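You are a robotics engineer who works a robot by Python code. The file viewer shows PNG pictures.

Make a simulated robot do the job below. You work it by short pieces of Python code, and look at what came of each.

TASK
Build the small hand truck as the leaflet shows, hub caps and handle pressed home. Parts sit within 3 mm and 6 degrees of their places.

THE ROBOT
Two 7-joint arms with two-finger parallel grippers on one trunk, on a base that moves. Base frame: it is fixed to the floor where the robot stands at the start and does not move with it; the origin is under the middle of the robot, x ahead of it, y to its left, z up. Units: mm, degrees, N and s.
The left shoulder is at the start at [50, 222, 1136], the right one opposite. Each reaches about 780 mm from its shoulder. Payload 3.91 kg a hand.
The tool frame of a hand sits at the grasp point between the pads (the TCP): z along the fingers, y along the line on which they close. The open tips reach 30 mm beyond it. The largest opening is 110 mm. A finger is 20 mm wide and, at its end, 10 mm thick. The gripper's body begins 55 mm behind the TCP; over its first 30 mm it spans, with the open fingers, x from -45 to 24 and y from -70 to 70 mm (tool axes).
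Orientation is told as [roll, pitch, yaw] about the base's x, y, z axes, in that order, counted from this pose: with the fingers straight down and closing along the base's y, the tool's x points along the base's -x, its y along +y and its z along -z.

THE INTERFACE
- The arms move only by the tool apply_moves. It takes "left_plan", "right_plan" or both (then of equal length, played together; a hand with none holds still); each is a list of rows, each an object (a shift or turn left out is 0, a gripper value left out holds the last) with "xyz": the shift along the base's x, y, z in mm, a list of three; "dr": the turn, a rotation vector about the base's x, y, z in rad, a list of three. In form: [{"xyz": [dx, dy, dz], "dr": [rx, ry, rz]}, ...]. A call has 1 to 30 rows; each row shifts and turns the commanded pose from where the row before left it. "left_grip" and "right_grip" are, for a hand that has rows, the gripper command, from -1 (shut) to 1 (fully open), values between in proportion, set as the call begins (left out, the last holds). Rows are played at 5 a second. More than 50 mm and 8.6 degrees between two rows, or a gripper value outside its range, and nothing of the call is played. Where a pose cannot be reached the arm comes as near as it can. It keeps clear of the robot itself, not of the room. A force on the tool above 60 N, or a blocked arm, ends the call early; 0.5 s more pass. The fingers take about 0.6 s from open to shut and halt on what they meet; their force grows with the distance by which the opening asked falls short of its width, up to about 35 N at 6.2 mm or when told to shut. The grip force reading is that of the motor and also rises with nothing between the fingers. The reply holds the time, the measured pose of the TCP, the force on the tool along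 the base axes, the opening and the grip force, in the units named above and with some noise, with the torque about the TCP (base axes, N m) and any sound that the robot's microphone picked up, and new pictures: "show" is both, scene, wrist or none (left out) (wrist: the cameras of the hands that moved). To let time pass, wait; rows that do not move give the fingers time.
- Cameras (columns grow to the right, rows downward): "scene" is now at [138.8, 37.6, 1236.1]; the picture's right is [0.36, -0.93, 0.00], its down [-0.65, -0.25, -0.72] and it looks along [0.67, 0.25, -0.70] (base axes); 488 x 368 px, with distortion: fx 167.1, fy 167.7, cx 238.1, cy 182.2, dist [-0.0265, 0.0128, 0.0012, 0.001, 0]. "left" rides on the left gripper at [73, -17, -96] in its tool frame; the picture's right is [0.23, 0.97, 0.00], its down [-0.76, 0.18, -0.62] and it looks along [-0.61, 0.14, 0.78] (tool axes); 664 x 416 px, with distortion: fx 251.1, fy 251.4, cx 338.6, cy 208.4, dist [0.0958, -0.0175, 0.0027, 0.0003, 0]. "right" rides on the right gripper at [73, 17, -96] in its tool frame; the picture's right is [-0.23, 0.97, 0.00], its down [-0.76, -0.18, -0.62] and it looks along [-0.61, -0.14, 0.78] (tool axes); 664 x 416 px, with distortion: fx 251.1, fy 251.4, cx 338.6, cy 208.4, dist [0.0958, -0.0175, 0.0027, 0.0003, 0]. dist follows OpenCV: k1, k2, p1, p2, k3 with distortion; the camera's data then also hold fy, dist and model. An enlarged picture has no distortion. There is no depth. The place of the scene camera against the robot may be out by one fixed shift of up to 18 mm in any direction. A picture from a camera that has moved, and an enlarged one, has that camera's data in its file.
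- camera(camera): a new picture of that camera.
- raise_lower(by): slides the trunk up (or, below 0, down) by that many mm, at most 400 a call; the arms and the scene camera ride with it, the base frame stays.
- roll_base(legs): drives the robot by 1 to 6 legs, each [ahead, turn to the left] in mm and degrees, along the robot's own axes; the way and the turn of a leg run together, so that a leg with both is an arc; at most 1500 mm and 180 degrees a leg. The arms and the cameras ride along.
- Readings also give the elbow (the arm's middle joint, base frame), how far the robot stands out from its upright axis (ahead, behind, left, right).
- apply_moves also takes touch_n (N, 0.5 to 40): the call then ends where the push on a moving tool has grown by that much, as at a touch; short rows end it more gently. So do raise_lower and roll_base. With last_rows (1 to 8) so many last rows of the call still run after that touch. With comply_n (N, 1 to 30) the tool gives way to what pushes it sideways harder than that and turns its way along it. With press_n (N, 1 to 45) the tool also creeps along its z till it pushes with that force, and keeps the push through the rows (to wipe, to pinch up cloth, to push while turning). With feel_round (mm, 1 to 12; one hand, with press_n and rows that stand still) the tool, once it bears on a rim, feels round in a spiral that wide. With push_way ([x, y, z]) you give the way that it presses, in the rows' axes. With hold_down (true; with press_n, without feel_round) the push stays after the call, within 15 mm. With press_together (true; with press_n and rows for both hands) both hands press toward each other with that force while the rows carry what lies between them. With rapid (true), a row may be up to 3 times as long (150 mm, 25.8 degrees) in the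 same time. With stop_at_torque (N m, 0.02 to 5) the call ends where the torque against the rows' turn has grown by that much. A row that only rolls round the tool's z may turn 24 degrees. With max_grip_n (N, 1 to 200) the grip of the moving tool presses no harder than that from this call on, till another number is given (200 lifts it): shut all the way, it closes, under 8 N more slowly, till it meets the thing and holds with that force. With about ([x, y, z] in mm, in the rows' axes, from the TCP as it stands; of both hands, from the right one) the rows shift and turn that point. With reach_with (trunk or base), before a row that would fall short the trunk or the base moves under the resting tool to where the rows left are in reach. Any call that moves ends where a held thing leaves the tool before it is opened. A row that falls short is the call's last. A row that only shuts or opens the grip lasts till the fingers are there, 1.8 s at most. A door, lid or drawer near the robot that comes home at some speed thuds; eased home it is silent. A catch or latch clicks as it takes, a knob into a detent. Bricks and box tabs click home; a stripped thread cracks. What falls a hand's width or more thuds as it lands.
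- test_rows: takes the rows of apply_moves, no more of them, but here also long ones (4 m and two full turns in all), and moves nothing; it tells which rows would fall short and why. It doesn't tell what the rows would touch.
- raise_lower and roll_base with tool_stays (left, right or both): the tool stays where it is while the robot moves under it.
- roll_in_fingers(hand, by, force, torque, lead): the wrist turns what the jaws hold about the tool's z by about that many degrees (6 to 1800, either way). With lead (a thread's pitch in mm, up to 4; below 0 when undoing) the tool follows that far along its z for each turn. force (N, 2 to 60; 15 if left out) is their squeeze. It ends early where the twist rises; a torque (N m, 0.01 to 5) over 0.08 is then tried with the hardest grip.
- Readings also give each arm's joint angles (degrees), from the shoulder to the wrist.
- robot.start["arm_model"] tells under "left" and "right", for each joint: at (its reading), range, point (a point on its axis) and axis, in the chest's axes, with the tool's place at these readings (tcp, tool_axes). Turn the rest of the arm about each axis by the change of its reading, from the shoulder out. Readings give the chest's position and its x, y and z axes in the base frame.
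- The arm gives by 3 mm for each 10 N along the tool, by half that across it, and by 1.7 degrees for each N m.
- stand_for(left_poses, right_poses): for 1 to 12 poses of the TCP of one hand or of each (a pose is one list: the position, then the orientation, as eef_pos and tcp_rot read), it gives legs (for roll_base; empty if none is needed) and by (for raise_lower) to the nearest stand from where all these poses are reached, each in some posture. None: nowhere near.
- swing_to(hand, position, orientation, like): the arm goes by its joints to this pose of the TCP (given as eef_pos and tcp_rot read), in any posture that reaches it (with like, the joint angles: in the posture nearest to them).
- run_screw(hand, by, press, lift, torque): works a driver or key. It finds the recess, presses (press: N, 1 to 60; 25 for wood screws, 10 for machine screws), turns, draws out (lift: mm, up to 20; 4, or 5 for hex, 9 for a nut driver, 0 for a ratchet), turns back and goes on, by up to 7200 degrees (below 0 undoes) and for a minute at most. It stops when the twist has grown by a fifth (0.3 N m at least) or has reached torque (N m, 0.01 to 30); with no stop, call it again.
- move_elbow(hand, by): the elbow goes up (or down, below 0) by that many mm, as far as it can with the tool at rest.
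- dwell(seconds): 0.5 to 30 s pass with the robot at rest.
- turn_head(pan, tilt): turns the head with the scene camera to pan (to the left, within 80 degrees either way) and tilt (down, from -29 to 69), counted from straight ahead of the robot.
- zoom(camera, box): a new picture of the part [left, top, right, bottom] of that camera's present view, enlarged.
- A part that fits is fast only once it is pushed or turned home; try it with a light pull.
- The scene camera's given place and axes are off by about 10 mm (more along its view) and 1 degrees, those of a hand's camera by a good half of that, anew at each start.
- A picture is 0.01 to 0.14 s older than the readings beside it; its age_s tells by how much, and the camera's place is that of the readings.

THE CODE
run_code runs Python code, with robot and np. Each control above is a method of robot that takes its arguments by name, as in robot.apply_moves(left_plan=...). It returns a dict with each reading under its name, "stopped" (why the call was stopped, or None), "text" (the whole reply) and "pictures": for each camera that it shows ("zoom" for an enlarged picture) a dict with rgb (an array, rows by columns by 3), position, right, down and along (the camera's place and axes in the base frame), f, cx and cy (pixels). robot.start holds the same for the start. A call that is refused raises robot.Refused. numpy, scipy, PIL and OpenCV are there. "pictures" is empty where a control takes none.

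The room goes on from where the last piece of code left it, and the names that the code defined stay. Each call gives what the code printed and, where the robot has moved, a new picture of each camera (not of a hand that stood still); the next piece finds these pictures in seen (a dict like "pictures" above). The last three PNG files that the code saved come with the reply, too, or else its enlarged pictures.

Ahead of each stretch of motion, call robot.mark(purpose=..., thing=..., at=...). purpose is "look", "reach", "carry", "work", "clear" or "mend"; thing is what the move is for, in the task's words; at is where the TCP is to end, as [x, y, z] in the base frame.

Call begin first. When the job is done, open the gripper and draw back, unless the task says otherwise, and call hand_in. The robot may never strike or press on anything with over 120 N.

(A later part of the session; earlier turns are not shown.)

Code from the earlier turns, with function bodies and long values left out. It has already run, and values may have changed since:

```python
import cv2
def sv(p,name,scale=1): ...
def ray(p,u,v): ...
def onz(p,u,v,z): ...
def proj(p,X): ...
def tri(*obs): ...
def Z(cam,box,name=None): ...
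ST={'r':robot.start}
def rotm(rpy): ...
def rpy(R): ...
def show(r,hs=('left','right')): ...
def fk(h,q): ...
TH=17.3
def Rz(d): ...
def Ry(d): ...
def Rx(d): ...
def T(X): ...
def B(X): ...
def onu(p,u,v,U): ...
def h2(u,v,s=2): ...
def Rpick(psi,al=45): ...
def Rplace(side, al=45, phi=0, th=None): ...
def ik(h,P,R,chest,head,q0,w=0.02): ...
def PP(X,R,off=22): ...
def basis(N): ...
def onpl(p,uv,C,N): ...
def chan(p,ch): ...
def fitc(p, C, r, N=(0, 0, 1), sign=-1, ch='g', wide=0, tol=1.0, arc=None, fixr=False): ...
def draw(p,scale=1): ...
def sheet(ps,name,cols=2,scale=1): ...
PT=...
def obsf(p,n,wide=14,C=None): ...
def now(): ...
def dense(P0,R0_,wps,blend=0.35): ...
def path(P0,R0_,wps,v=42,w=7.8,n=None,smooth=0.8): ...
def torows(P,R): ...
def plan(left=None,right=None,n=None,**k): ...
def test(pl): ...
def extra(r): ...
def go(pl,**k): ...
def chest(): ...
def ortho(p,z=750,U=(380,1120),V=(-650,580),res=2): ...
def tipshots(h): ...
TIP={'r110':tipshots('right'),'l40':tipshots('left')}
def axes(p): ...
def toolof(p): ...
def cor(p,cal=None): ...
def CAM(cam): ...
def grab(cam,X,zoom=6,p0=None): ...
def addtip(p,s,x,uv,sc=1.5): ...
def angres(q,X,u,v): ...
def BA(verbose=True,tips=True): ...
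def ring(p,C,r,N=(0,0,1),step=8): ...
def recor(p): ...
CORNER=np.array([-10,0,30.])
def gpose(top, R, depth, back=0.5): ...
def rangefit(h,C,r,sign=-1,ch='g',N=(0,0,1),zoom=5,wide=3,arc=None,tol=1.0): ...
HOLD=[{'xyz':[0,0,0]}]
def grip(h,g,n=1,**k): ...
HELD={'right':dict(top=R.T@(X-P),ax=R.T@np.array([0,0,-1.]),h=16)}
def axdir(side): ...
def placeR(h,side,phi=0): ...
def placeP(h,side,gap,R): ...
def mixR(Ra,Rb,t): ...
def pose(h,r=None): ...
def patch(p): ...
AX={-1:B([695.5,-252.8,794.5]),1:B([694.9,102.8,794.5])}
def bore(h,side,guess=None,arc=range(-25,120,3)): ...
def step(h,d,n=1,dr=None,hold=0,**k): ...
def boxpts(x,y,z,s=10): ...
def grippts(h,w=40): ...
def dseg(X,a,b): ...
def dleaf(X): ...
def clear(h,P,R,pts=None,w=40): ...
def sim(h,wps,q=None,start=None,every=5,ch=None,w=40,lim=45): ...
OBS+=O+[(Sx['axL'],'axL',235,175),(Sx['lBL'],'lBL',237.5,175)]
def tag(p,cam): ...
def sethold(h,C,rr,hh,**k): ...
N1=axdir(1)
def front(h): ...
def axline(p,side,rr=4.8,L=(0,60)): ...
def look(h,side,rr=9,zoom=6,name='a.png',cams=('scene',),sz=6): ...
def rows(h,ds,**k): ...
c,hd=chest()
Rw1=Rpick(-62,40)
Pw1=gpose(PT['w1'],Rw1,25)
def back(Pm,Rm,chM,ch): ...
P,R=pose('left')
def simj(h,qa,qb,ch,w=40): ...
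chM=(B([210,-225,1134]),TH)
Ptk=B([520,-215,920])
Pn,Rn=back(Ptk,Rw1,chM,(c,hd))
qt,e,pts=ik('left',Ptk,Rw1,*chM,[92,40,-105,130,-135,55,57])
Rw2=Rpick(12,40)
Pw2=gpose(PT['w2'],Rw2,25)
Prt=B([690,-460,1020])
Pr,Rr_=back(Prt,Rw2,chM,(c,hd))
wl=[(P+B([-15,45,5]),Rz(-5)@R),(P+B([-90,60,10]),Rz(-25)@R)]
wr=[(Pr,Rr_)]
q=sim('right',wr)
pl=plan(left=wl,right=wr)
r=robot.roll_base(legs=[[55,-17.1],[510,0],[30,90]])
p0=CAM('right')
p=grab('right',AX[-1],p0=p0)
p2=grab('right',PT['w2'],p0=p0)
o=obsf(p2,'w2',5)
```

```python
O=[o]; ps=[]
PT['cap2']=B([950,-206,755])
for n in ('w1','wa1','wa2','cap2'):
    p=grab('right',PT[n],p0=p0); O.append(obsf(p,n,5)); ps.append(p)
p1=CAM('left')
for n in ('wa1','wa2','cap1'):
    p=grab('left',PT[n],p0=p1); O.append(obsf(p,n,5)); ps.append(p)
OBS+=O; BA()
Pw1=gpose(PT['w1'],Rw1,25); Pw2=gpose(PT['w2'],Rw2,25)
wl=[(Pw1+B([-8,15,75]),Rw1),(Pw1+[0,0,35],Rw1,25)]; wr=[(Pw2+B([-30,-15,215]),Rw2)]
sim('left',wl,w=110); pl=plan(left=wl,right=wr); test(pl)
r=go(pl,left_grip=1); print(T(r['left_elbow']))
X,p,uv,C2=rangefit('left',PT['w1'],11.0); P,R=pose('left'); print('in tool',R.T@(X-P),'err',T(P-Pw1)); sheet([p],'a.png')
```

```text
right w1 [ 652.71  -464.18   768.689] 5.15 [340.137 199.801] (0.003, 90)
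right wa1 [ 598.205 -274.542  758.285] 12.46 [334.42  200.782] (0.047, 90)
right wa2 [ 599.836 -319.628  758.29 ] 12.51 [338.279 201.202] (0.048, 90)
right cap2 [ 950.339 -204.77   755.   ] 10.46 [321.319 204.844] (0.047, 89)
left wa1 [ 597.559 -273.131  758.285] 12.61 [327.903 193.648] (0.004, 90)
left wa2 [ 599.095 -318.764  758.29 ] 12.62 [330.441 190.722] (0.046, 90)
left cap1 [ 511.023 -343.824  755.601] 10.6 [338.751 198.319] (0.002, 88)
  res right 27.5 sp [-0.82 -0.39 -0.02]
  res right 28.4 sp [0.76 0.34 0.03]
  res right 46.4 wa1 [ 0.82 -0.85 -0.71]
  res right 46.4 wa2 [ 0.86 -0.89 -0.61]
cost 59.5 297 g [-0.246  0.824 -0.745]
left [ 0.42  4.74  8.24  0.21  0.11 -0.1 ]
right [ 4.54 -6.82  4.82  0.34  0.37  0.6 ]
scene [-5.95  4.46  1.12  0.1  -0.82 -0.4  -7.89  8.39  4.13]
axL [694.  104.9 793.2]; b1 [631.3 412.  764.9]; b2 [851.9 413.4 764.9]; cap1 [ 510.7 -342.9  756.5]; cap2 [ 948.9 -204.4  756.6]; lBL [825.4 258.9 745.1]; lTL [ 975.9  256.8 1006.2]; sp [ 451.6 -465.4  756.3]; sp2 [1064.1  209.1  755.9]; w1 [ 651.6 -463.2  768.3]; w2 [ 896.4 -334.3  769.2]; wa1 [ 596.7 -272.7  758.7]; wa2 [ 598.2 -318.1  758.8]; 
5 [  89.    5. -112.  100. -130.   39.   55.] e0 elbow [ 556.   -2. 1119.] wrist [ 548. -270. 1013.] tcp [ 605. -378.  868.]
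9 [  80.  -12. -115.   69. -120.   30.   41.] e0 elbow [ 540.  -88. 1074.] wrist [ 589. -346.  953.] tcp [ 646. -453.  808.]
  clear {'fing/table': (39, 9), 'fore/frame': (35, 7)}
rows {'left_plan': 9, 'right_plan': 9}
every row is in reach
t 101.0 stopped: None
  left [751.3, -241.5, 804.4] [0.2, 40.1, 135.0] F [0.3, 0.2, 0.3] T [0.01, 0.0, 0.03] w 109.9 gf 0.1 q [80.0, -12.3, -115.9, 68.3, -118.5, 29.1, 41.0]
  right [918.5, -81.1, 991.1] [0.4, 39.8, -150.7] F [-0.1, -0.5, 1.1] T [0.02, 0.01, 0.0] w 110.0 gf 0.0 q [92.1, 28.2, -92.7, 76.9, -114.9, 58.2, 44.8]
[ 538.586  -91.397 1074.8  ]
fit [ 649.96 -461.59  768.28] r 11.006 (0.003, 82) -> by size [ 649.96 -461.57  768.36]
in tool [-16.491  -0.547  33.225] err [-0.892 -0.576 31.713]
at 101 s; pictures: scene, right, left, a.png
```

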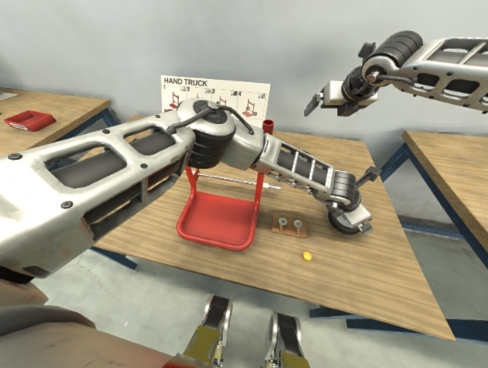

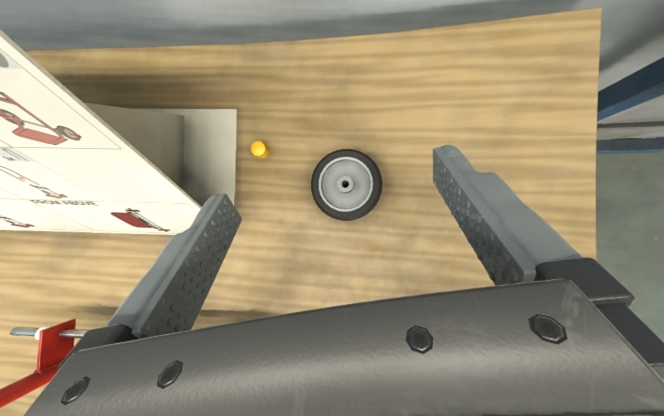

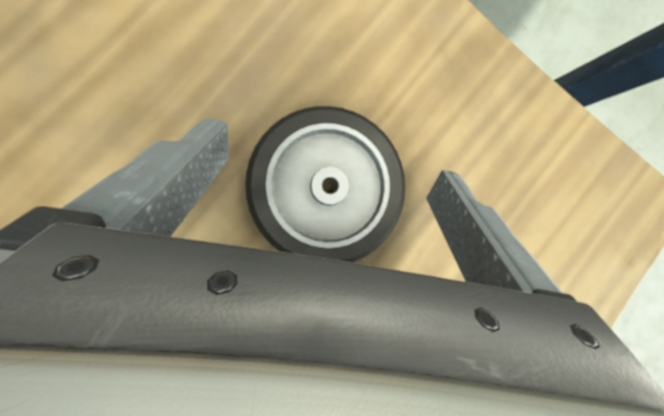

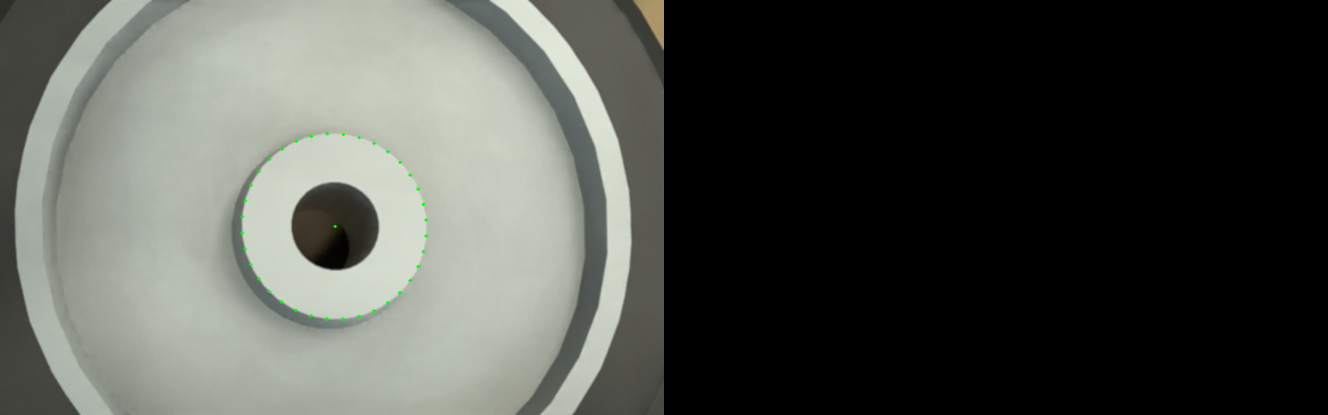

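```python
TIP['l110']=tipshots('left')
d=T(gpose(X,Rw1,25)-P); d[2]-=1.0; print(d)
r=step('left',d,4,hold=1,touch_n=8)
X,p,uv,C2=rangefit('left',PT['w1'],11.0); P,R=pose('left'); print('in tool',R.T@(X-P),'corner',T(P+R@CORNER-X))
if not r['stopped'] and abs((R.T@(X-P))[1])<2.5 and (P+R@CORNER-X)[2]<-21.5:
    r=grip('left',-1); p=sethold('left',X,11.0,28)
sheet([p],'a.png'); sheet(TIP['l110'],'b.png',2,1.5)
```

```text
[ -0.755   2.241 -32.629]
t 102.9 stopped: None
  left [750.3, -240.7, 775.0] [0.2, 40.1, 135.0] F [0.4, 0.4, 0.4] T [0.01, 0.01, -0.01] w 109.9 gf 0.0 q [75.6, -12.8, -117.3, 65.0, -121.8, 27.0, 41.1]
  moved [ -0.7   1.1 -29.4] F [0.5 0.3 0.4]
fit [ 651.62 -463.98  768.28] r 11.145 (0.001, 62) -> by size [ 651.64 -463.63  769.83]
in tool [ 6.352 -1.142 12.107] corner [ -1.524   0.313 -24.217]
t 103.9 stopped: None
  left [750.5, -240.5, 774.9] [0.1, 40.1, 135.1] F [0.3, 0.4, 0.5] T [0.03, -0.03, 0.0] w 98.5 gf 34.9 q [75.5, -12.8, -117.2, 65.0, -122.2, 27.2, 41.4]
fit [ 651.06 -463.76  769.83] r 11.012 (0.002, 67) -> by size [ 651.06 -463.73  769.96]
{'top': array([ 6.365, -0.257, 11.824]), 'ax': array([-0.644, -0.001,  0.765]), 'h': 28}
at 104 s; pictures: scene, left, a.png, b.png
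```

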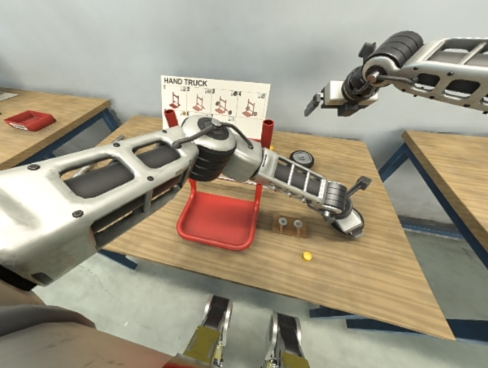

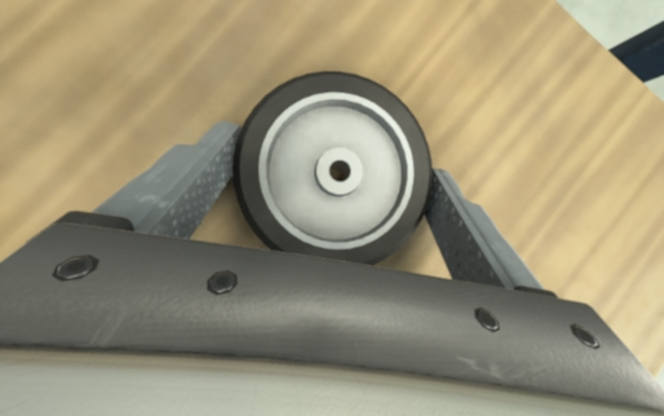

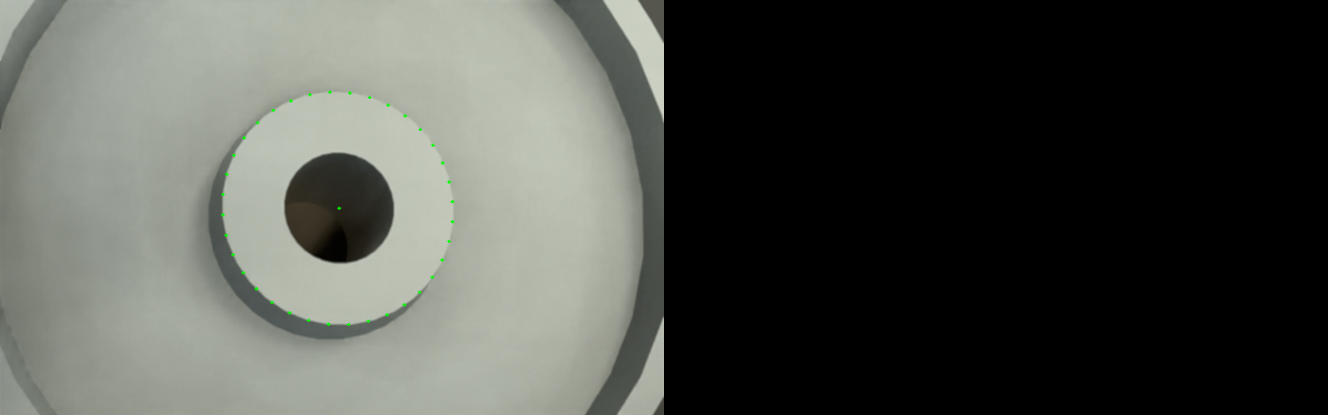

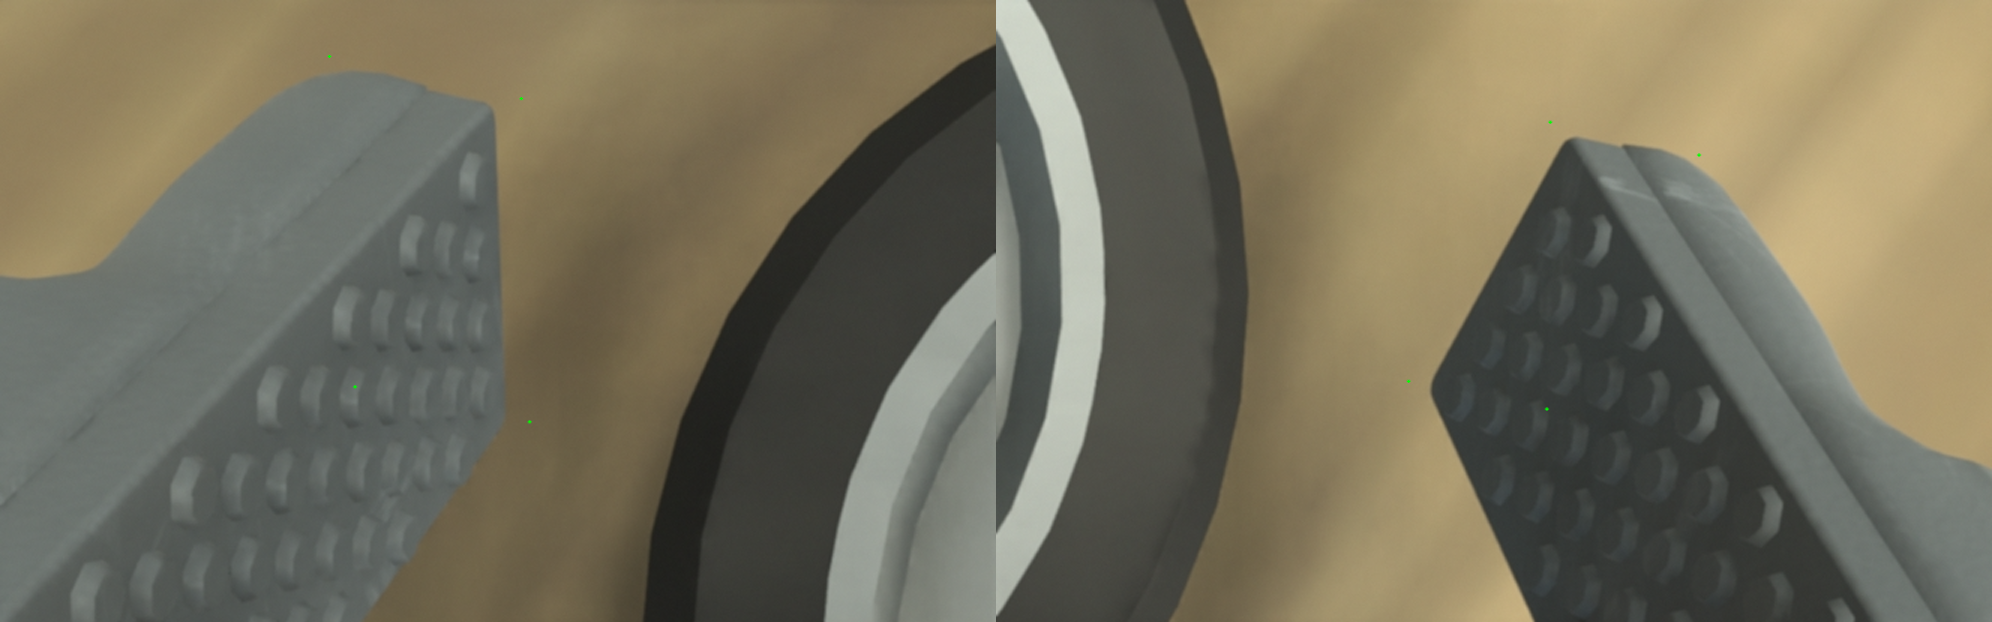

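```python
a,b=TIP['l110']; addtip(a,-1,10,(493,103)); addtip(a,-1,-10,(506,423)); addtip(b,1,10,(572,136)); addtip(b,1,-10,(433,389))
_gp=grippts; LOAD={'left':50,'right':0}
def grippts(h,w=40):
    G=_gp(h,w)
    if LOAD[h]:
        H=HELD[h]; a,b,n=basis(H['ax']); th=np.radians(np.arange(0,360,10)); C=LOAD[h]*(np.outer(np.cos(th),a)+np.outer(np.sin(th),b))
        G['load']=np.vstack([H['top']+C,H['top']+n*H['h']+C])
    return G
AX[1]=B([694.7,104.5,793.2])
P,R=pose('left'); Rl=placeR('left',1,8); Pl=placeP('left',1,12,Rl)
def crossway(P,R,Pl,Rl):
    return [(P+B([-5,8,45]),R,30),(B([515,-245,855]),mixR(R,Rl,.12)),(B([505,-40,860]),mixR(R,Rl,.38)),(B([540,130,860]),mixR(R,Rl,.64)),(Pl+B([-25,22,22]),mixR(R,Rl,.97)),(Pl,Rl,20)]
wl=crossway(P,R,Pl,Rl); q=sim('left',wl,w=100,every=3)
pl=plan(left=wl); test(pl)
```

```text
3 [  82.   -2. -113.   86. -129.   35.   52.] e0 elbow [ 550.  -40. 1084.] wrist [ 565. -306.  971.] tcp [ 621. -414.  825.]
6 [  81.   19. -110.  116. -140.   45.   68.] e0 elbow [ 540.   69. 1080.] wrist [ 506. -204.  991.] tcp [ 557. -312.  843.]
9 [  80.   43. -112.  135. -141.   44.   73.] e0 elbow [ 483.  179. 1088.] wrist [ 469.  -97. 1006.] tcp [ 513. -205.  856.]
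12 [  88.   71. -120.  137. -112.   32.   52.] e0 elbow [ 369.  266. 1120.] wrist [ 475.   21. 1010.] tcp [507. -90. 859.]
15 [  90.   89. -118.  126.  -71.   41.   24.] e0 elbow [ 281.  287. 1124.] wrist [ 494.  130. 1009.] tcp [516.  14. 860.]
18 [  91.   92. -117.  107.  -52.   57.   19.] e0 elbow [ 265.  288. 1125.] wrist [ 521.  233. 1003.] tcp [536. 109. 860.]
21 [  89.   82. -118.   87.  -38.   63.   28.] e0 elbow [ 319.  281. 1124.] wrist [572. 277. 984.] tcp [584. 144. 849.]
24 [  84.   68. -118.   65.  -24.   69.   40.] e0 elbow [ 383.  259. 1110.] wrist [627. 303. 961.] tcp [641. 163. 834.]
27 [  76.   55. -117.   47.  -15.   74.   49.] e0 elbow [ 434.  224. 1082.] wrist [670. 300. 933.] tcp [687. 155. 811.]
28 [  75.   53. -117.   44.  -14.   74.   50.] e0 elbow [ 441.  218. 1076.] wrist [675. 295. 927.] tcp [693. 149. 806.]
  clear {'fing/table': (21, 1), 'fing/frame': (40, 15), 'cam/table': (36, 28), 'cam/frame': (38, 13), 'load/table': (4, 28), 'load/frame': (35, 16), 'fore/frame': (38, 2), 'elbow/frame': (41, 5)}
rows {'left_plan': 28}
every row is in reach
at 104 s; pictures: scene
```

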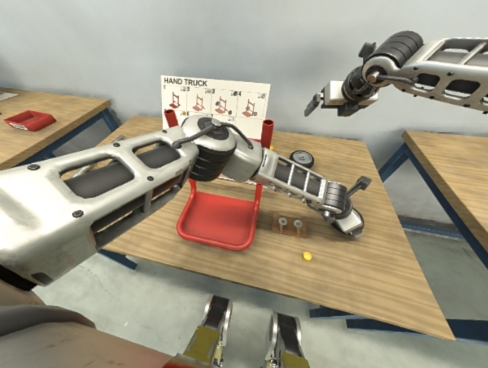

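```python
wl=crossway(P,R,Pl+[0,0,4],Rl); pl=plan(left=wl)
rr_=plan(right=[(Pw2+[0,0,70],Rw2),(Pw2+[0,0,33],Rw2,25)],n=14)['right_plan']; n=len(pl['left_plan']); pl['right_plan']=HOLD*(n-14)+rr_
robot.mark(purpose='carry',thing='wheel',at=list(placeP('left',1,-44,Rl).round()))
r=go(pl)
ps=look('left',1,rr=11,cams=('scene',))
X,p,uv,C2=rangefit('right',PT['w2'],11.0); P,R=pose('right'); print('in tool',R.T@(X-P),'err',T(P-Pw2)); sheet([p],'b.png')
```

```text
t 110.7 stopped: None
  left [618.3, 351.5, 806.8] [11.7, -49.4, -81.7] F [0.0, 0.2, -1.8] T [0.01, 0.02, -0.05] w 98.5 gf 35.1 q [76.9, 52.9, -120.5, 43.8, -11.4, 75.1, 48.9]
  right [945.5, -58.9, 803.6] [-0.1, 39.9, -150.6] F [0.7, -0.2, 0.0] T [-0.01, 0.02, 0.0] w 110.0 gf 0.0 q [73.3, 14.5, -97.4, 49.7, -121.9, 36.6, 41.6]
front-tip [ 1.47 14.27  1.24] axis [-0.003 -1.     0.001]
fit [ 896.62 -334.8   769.18] r 10.952 (0.001, 87) -> by size [ 896.65 -334.69  768.52]
in tool [-13.486  -0.192  34.447] err [-0.336 -0.768 30.014]
at 111 s; pictures: scene, right, left, a.png, b.png
```

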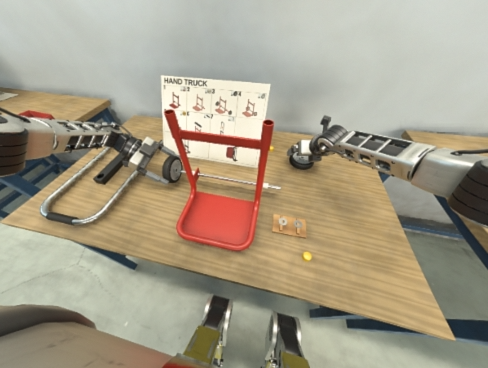

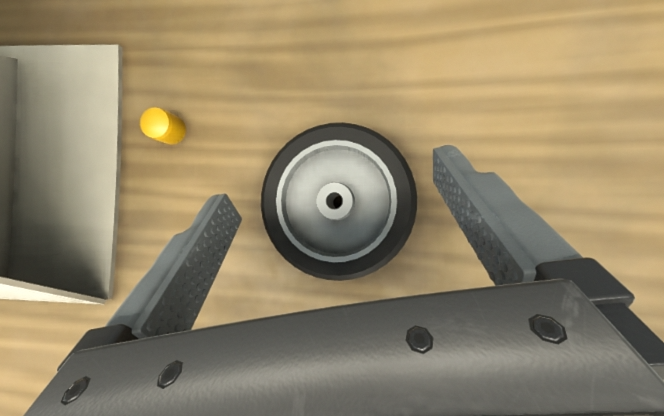

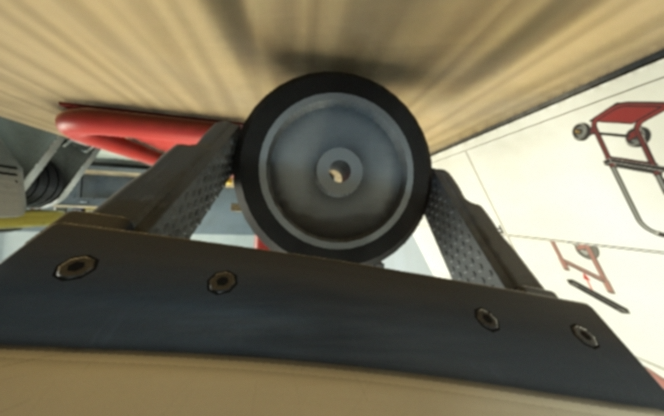

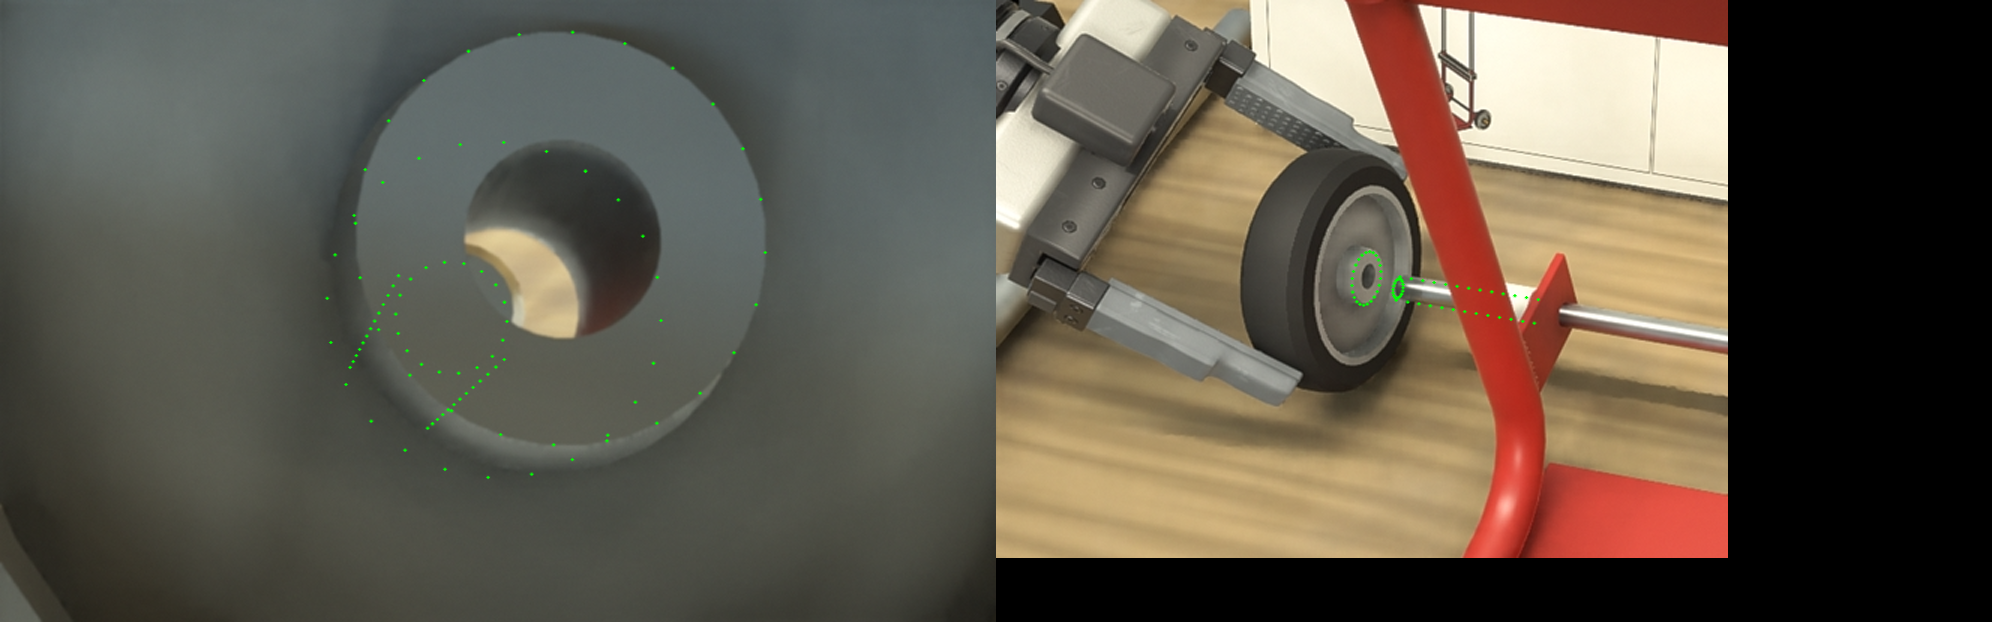

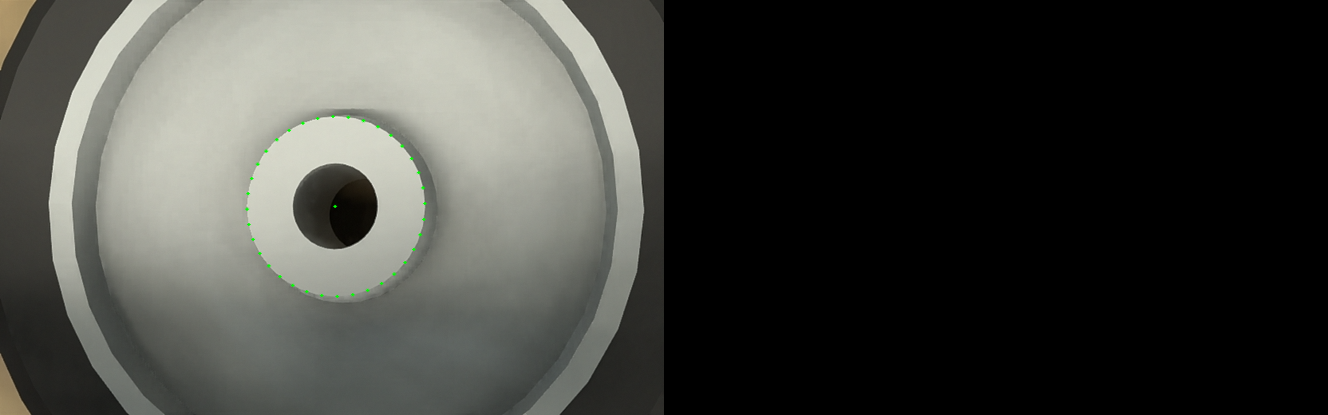

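```python
def step2(dl,dr,n,hold=1,**k):
    P0={h:pose(h)[0] for h in ('left','right')}
    r=go({h+'_plan':[{'xyz':[float(x) for x in B(d)/n]}]*n+HOLD*hold for h,d in (('left',dl),('right',dr))},**k)
    for h in P0: print('  moved',h,T(pose(h)[0]-P0[h]).round(1),'F',T(r[h+'_force']).round(1))
    return r
p=grab('right',PT['cap2']); OBS.append(obsf(p,'cap2',4))
d=T(gpose(X,Rw2,25)-P); d[2]-=2.0; print(d)
r=step2([-0.3,-9.5,-3.8],d,4,touch_n=8)
X,p,uv,C2=rangefit('right',PT['w2'],11.0); P,R=pose('right'); print('in tool',R.T@(X-P),'corner',T(P+R@CORNER-X))
if not r['stopped'] and abs((R.T@(X-P))[1])<2.5 and (P+R@CORNER-X)[2]<-21.5:
    r=grip('right',-1); p=sethold('right',X,11.0,28)
def bore(h,side,name='b.png'):
    # far rim of the bore and the axle's end face, from the hand camera
    P,R=pose(h); H=HELD[h]; N=axdir(side); f=P+R@(H['top']+H['ax']*H['h']); q=grab(h,f,6)
    ring(q,f,5.2,N,10); ring(q,AX[side],4.0,N,10); u,v=proj(q,f); u=int(u); v=int(v)
    im=draw(q,4)[(v-90)*4:(v+90)*4,(u-110)*4:(u+110)*4].copy()
    o=proj(q,AX[side]); 
    for d,c in (([1,0,0],(255,0,0)),([0,0,1],(0,128,255))):
        e=(proj(q,AX[side]+B(d))-o)*4; cv2.arrowedLine(im,(80,80),(int(80+e[0]),int(80+e[1])),c,2); print('px per mm',d,e.round(1))
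    sv(im,name); return q
ps=look('left',1,rr=11); q=bore('left',1)
```

```text
right cap2 [ 949.288 -205.168  756.645] 10.43 [330.806 205.83 ] (0.004, 89)
[  0.556   0.397 -32.667]
t 112.7 stopped: None
  left [618.3, 342.3, 804.6] [11.7, -49.4, -81.7] F [-0.7, -0.1, -1.7] T [0.06, 0.01, -0.03] w 98.5 gf 35.4 q [77.2, 53.6, -120.6, 47.1, -11.9, 72.6, 49.5]
  right [946.0, -58.1, 771.8] [-0.1, 39.9, -150.6] F [0.9, -0.4, 0.7] T [-0.01, -0.01, 0.04] w 110.0 gf 0.3 q [69.6, 11.0, -97.3, 41.9, -120.9, 32.3, 38.3]
  moved left [-2.7 -8.8 -2.2] F [-0.7  0.1 -1.7]
  moved right [  0.7   0.6 -31.8] F [ 0.7 -0.6  0.7]
fit [ 895.98 -334.05  769.18] r 11.01 (0.001, 90) -> by size [ 895.98 -334.07  769.28]
in tool [ 6.362 -0.534  8.606] corner [  1.25   -0.24  -26.909]
t 113.7 stopped: None
  right [946.2, -58.2, 771.7] [-0.1, 39.9, -150.7] F [-0.3, -0.4, 0.2] T [-0.02, -0.01, 0.01] w 98.8 gf 34.7 q [69.6, 10.9, -97.3, 41.8, -120.8, 32.3, 38.2]
fit [ 896.05 -334.89  769.28] r 10.996 (0.001, 90) -> by size [ 896.05 -334.88  769.24]
{'top': array([6.226, 0.071, 8.416]), 'ax': array([-0.641,  0.001,  0.767]), 'h': 28}
front-tip [-1.36  5.51 -0.86] axis [-0.003 -1.     0.001]
px per mm [1, 0, 0] [38.9  2.4]
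px per mm [0, 0, 1] [-1.7 39.1]
at 114 s; pictures: scene, right, left, a.png, b.png
```

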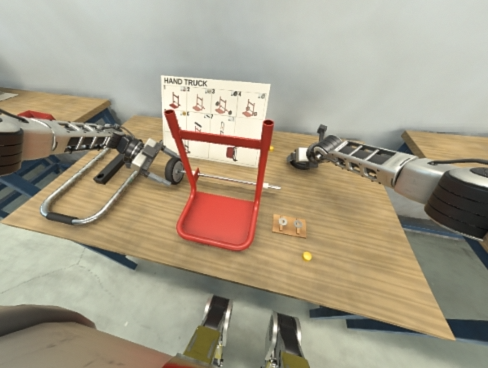

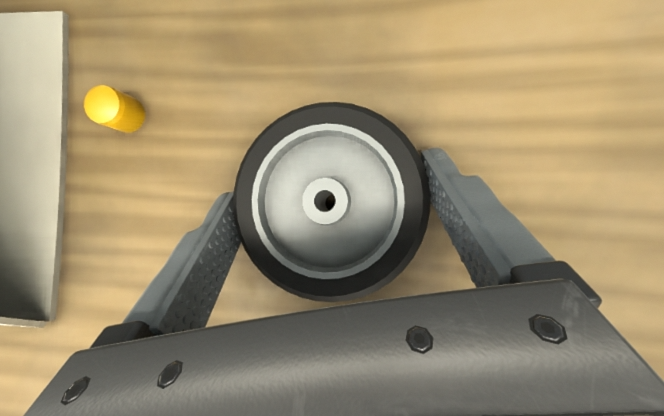

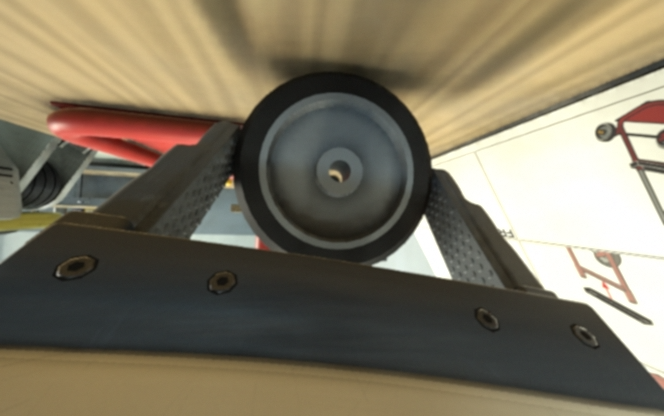

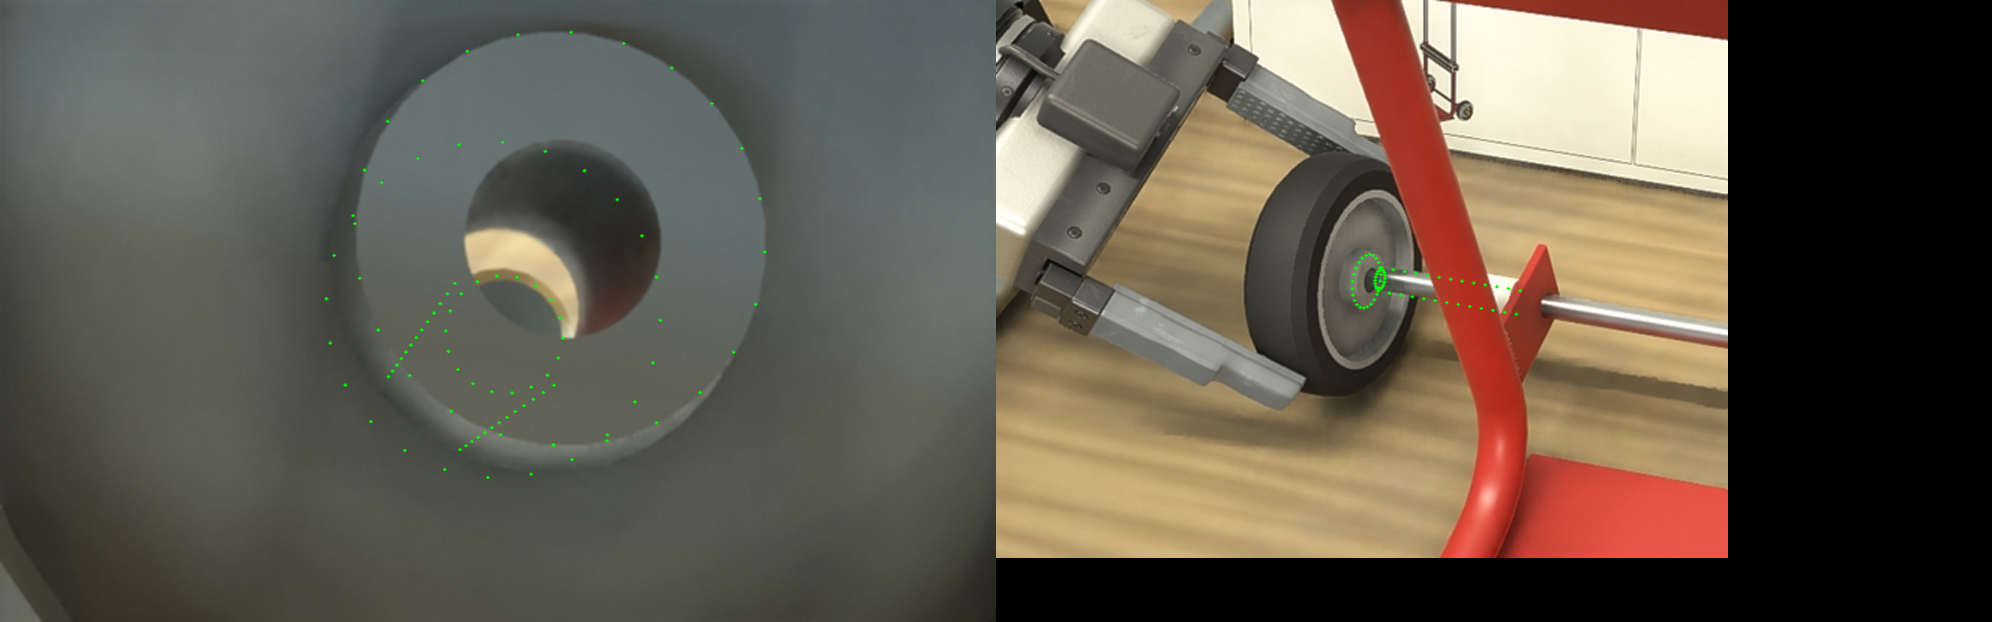

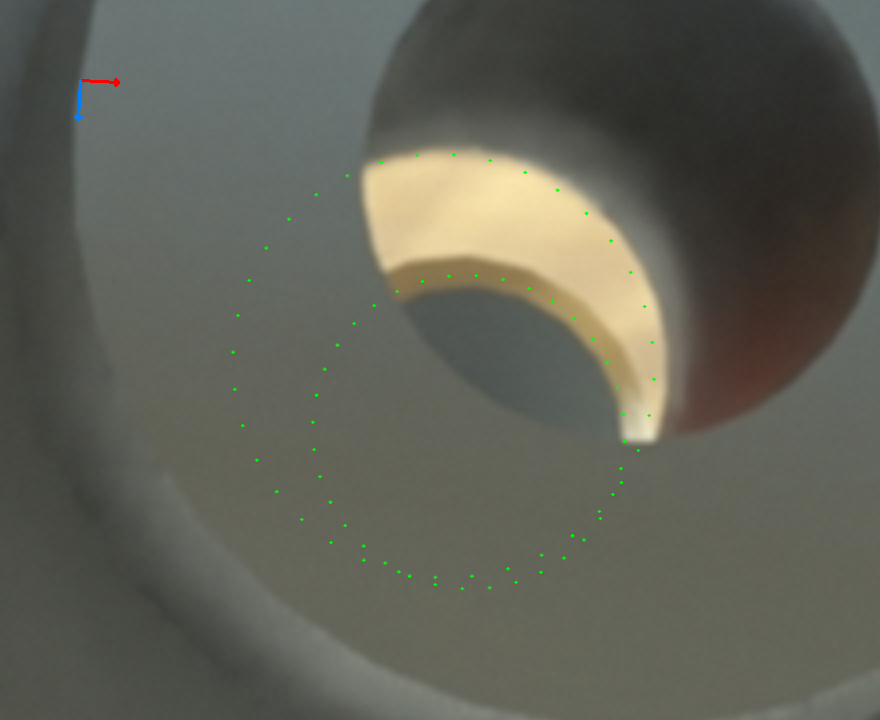

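```python
r=step('left',[1.0,-3.0,1.0],2,hold=1)
ps=look('left',1,rr=11); q=bore('left',1)
```

```text
t 114.4 stopped: None
  left [620.5, 338.6, 805.6] [11.8, -49.4, -81.7] F [0.1, 0.2, -2.2] T [0.01, -0.01, -0.03] w 98.5 gf 35.0 q [77.7, 53.7, -120.6, 48.1, -12.1, 71.9, 49.9]
  moved [ 1.1 -4.2  0.9] F [ 0.2  0.2 -2.2]
front-tip [-0.21  1.29  0.05] axis [-0.001 -1.     0.002]
px per mm [1, 0, 0] [40.   2.6]
px per mm [0, 0, 1] [-1.8 40.3]
at 114 s; pictures: scene, left, a.png, b.png
```

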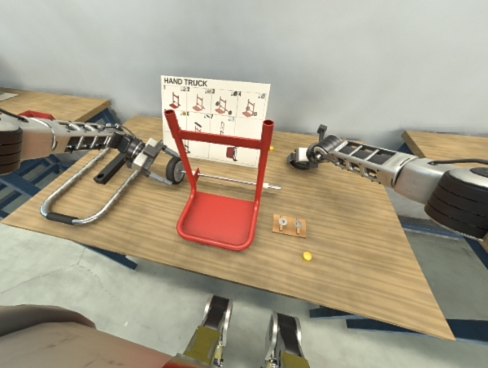

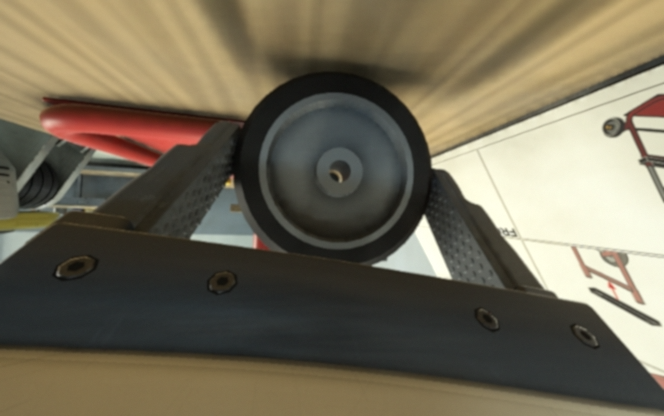

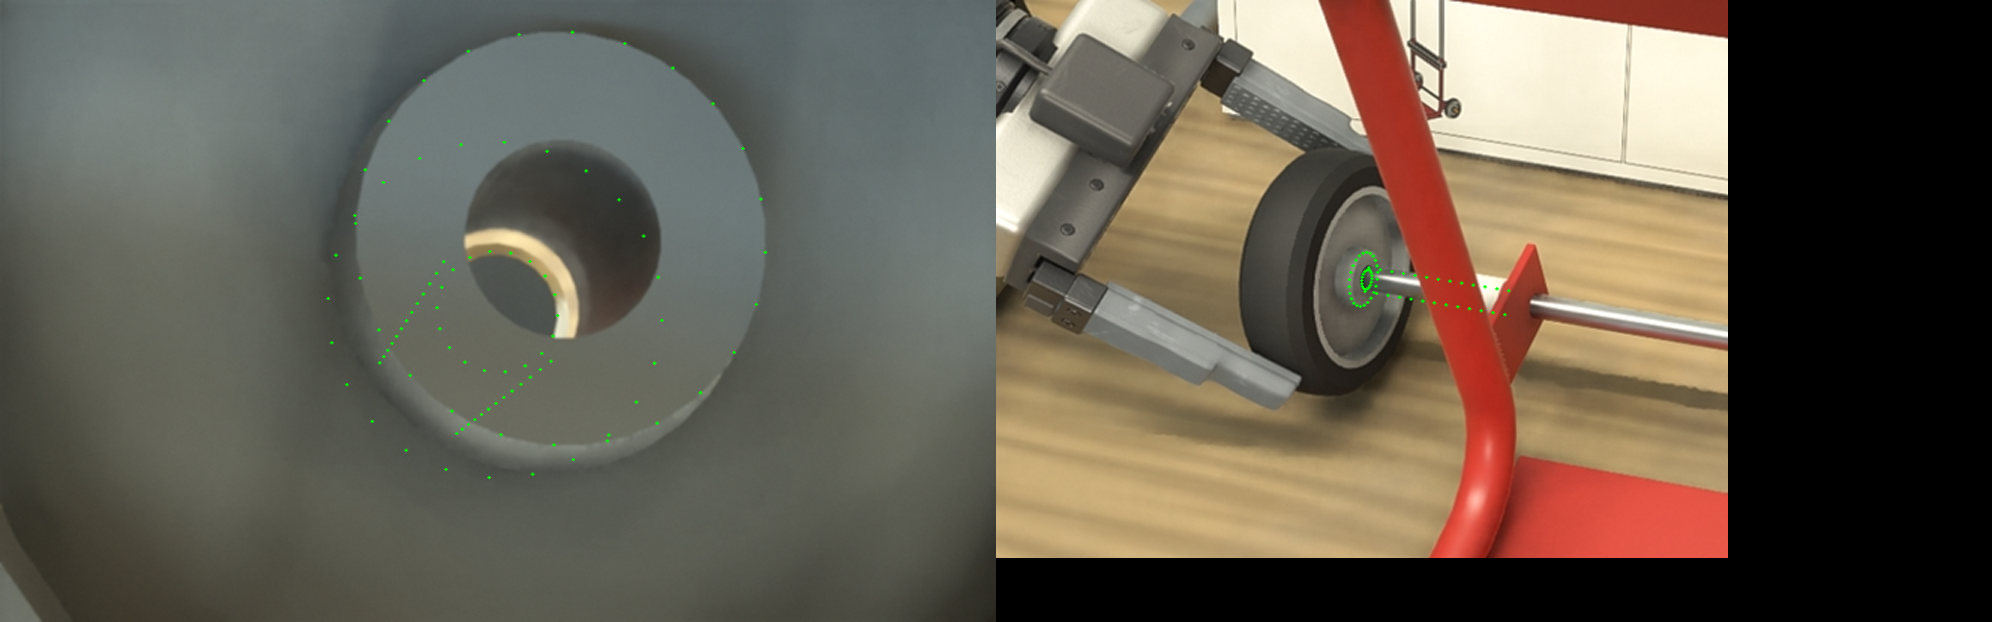

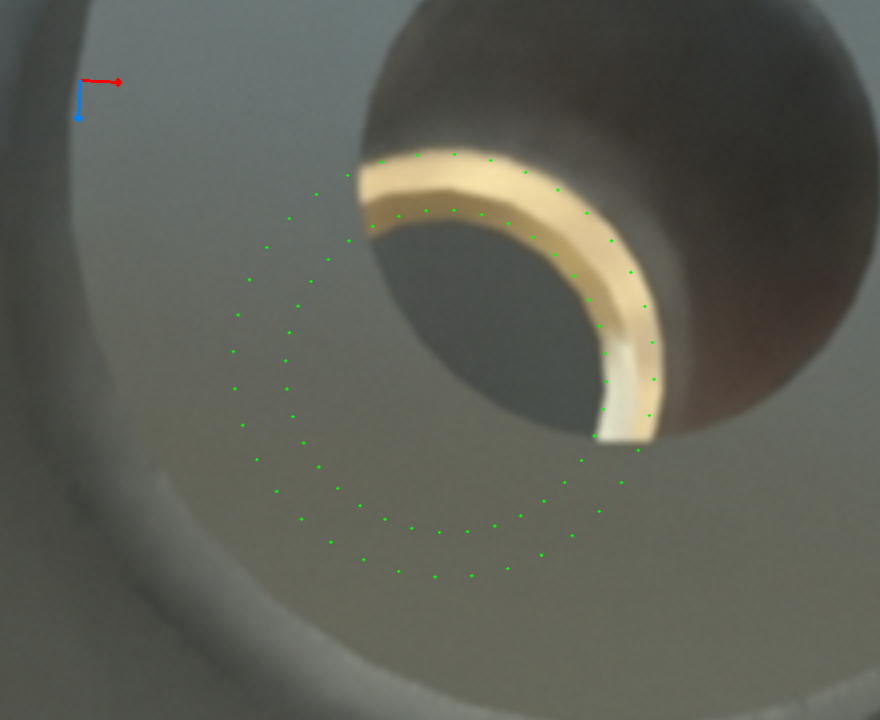

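```python
r=rows('left',[[0,-0.6,0.2],[0,-1,0],[0,-1.2,0],[0,-1.5,0],[0,-2,0],[0,-3,0]]+[[0,-4,0]]*4,comply_n=1.5,touch_n=8)
ps=look('left',1,rr=11)
```

```text
t 116.8 stopped: None
  left [627.3, 313.6, 806.4] [11.8, -49.2, -81.5] F [0.0, 0.7, -3.0] T [0.09, 0.0, -0.01] w 98.5 gf 35.3 q [79.4, 54.8, -120.8, 55.2, -13.6, 66.5, 52.6]
  moved [ -0.9 -25.9   0.8] F [ 0.2  0.7 -3. ]
front-tip [ -1.03 -24.55   0.73] axis [ 0.002 -1.    -0.002]
at 117 s; pictures: scene, left, a.png
```

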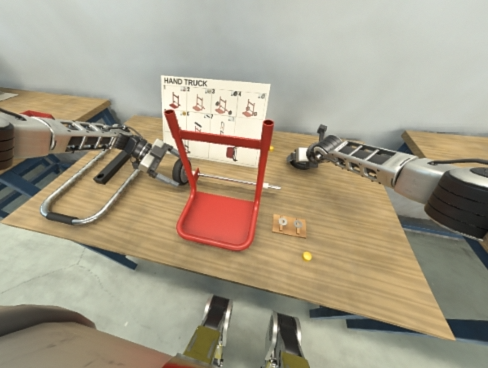

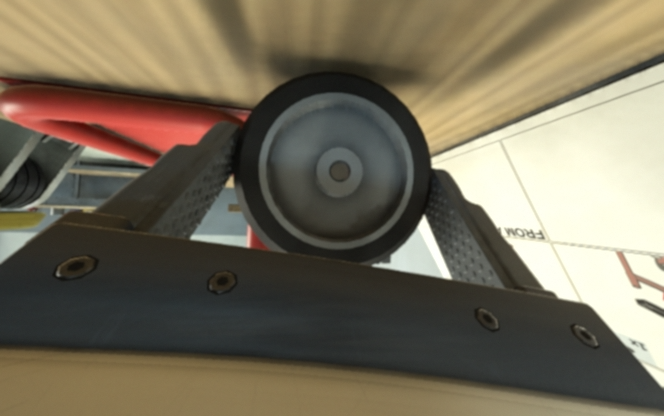

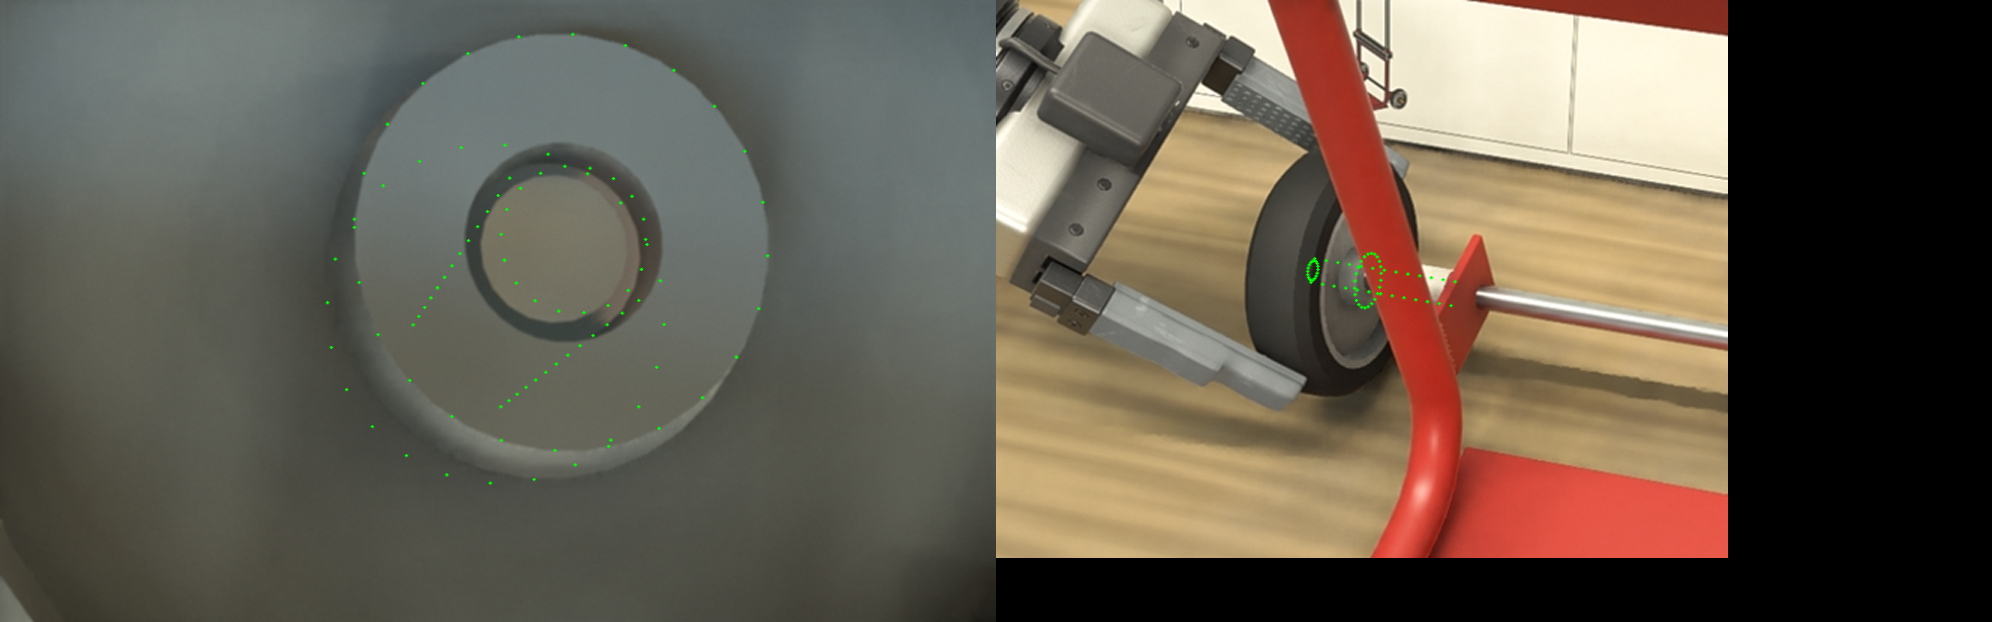

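```python
r=rows('left',[[0,-4,0]]*4+[[0,-1.5,0]]*2,comply_n=1.5,touch_n=6)
ps=look('left',1,rr=11)
r=grip('left',1); LOAD.update(left=0,right=50)
P,R=pose('right'); Rl=placeR('right',-1,0); Pl=placeP('right',-1,12,Rl)
wr=[(P+B([-5,-5,45]),R,30),(B([790,-370,860]),mixR(R,Rl,.5)),(Pl+B([15,-22,22]),mixR(R,Rl,.97)),(Pl+[0,0,4],Rl,20)]
sim('right',wr,w=100); pl=plan(right=wr); test(pl)
```

```text
t 118.2 stopped: None
  left [633.4, 298.6, 806.1] [11.9, -49.6, -81.7] F [-1.2, 0.6, -2.1] T [0.07, 0.03, -0.04] w 98.5 gf 34.5 q [79.9, 54.9, -120.6, 59.0, -14.1, 63.4, 54.1]
  moved [  1.4 -16.1  -0.3] F [-1.   0.9 -2.1]
front-tip [  0.26 -40.77   0.67] axis [-0.    -1.     0.005]
t 118.8 stopped: None
  left [634.1, 297.7, 807.0] [12.0, -49.5, -81.6] F [-0.8, -0.3, 0.9] T [0.0, -0.01, 0.01] w 110.1 gf 0.1 q [80.0, 54.7, -120.6, 59.1, -14.1, 63.3, 54.2]
5 [  76.   22.  -92.   61. -111.   51.   52.] e0 elbow [ 533. -548. 1063.] wrist [ 761. -384.  998.] tcp [ 848. -352.  832.]
10 [ 75.  30. -83.  67. -91.  64.  70.] e0 elbow [ 517. -587. 1066.] wrist [ 758. -433. 1033.] tcp [ 792. -368.  858.]
15 [ 66.  33. -77.  70. -76.  63.  93.] e0 elbow [ 497. -603. 1033.] wrist [ 739. -451.  990.] tcp [ 741. -337.  838.]
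20 [ 56.  35. -75.  77. -68.  52. 109.] e0 elbow [ 472. -610.  995.] wrist [ 696. -441.  929.] tcp [ 696. -295.  807.]
  clear {'fing/table': (18, 1), 'cam/table': (42, 20), 'load/table': (8, 20)}
rows {'right_plan': 20}
every row is in reach
at 119 s; pictures: scene, left, a.png
```

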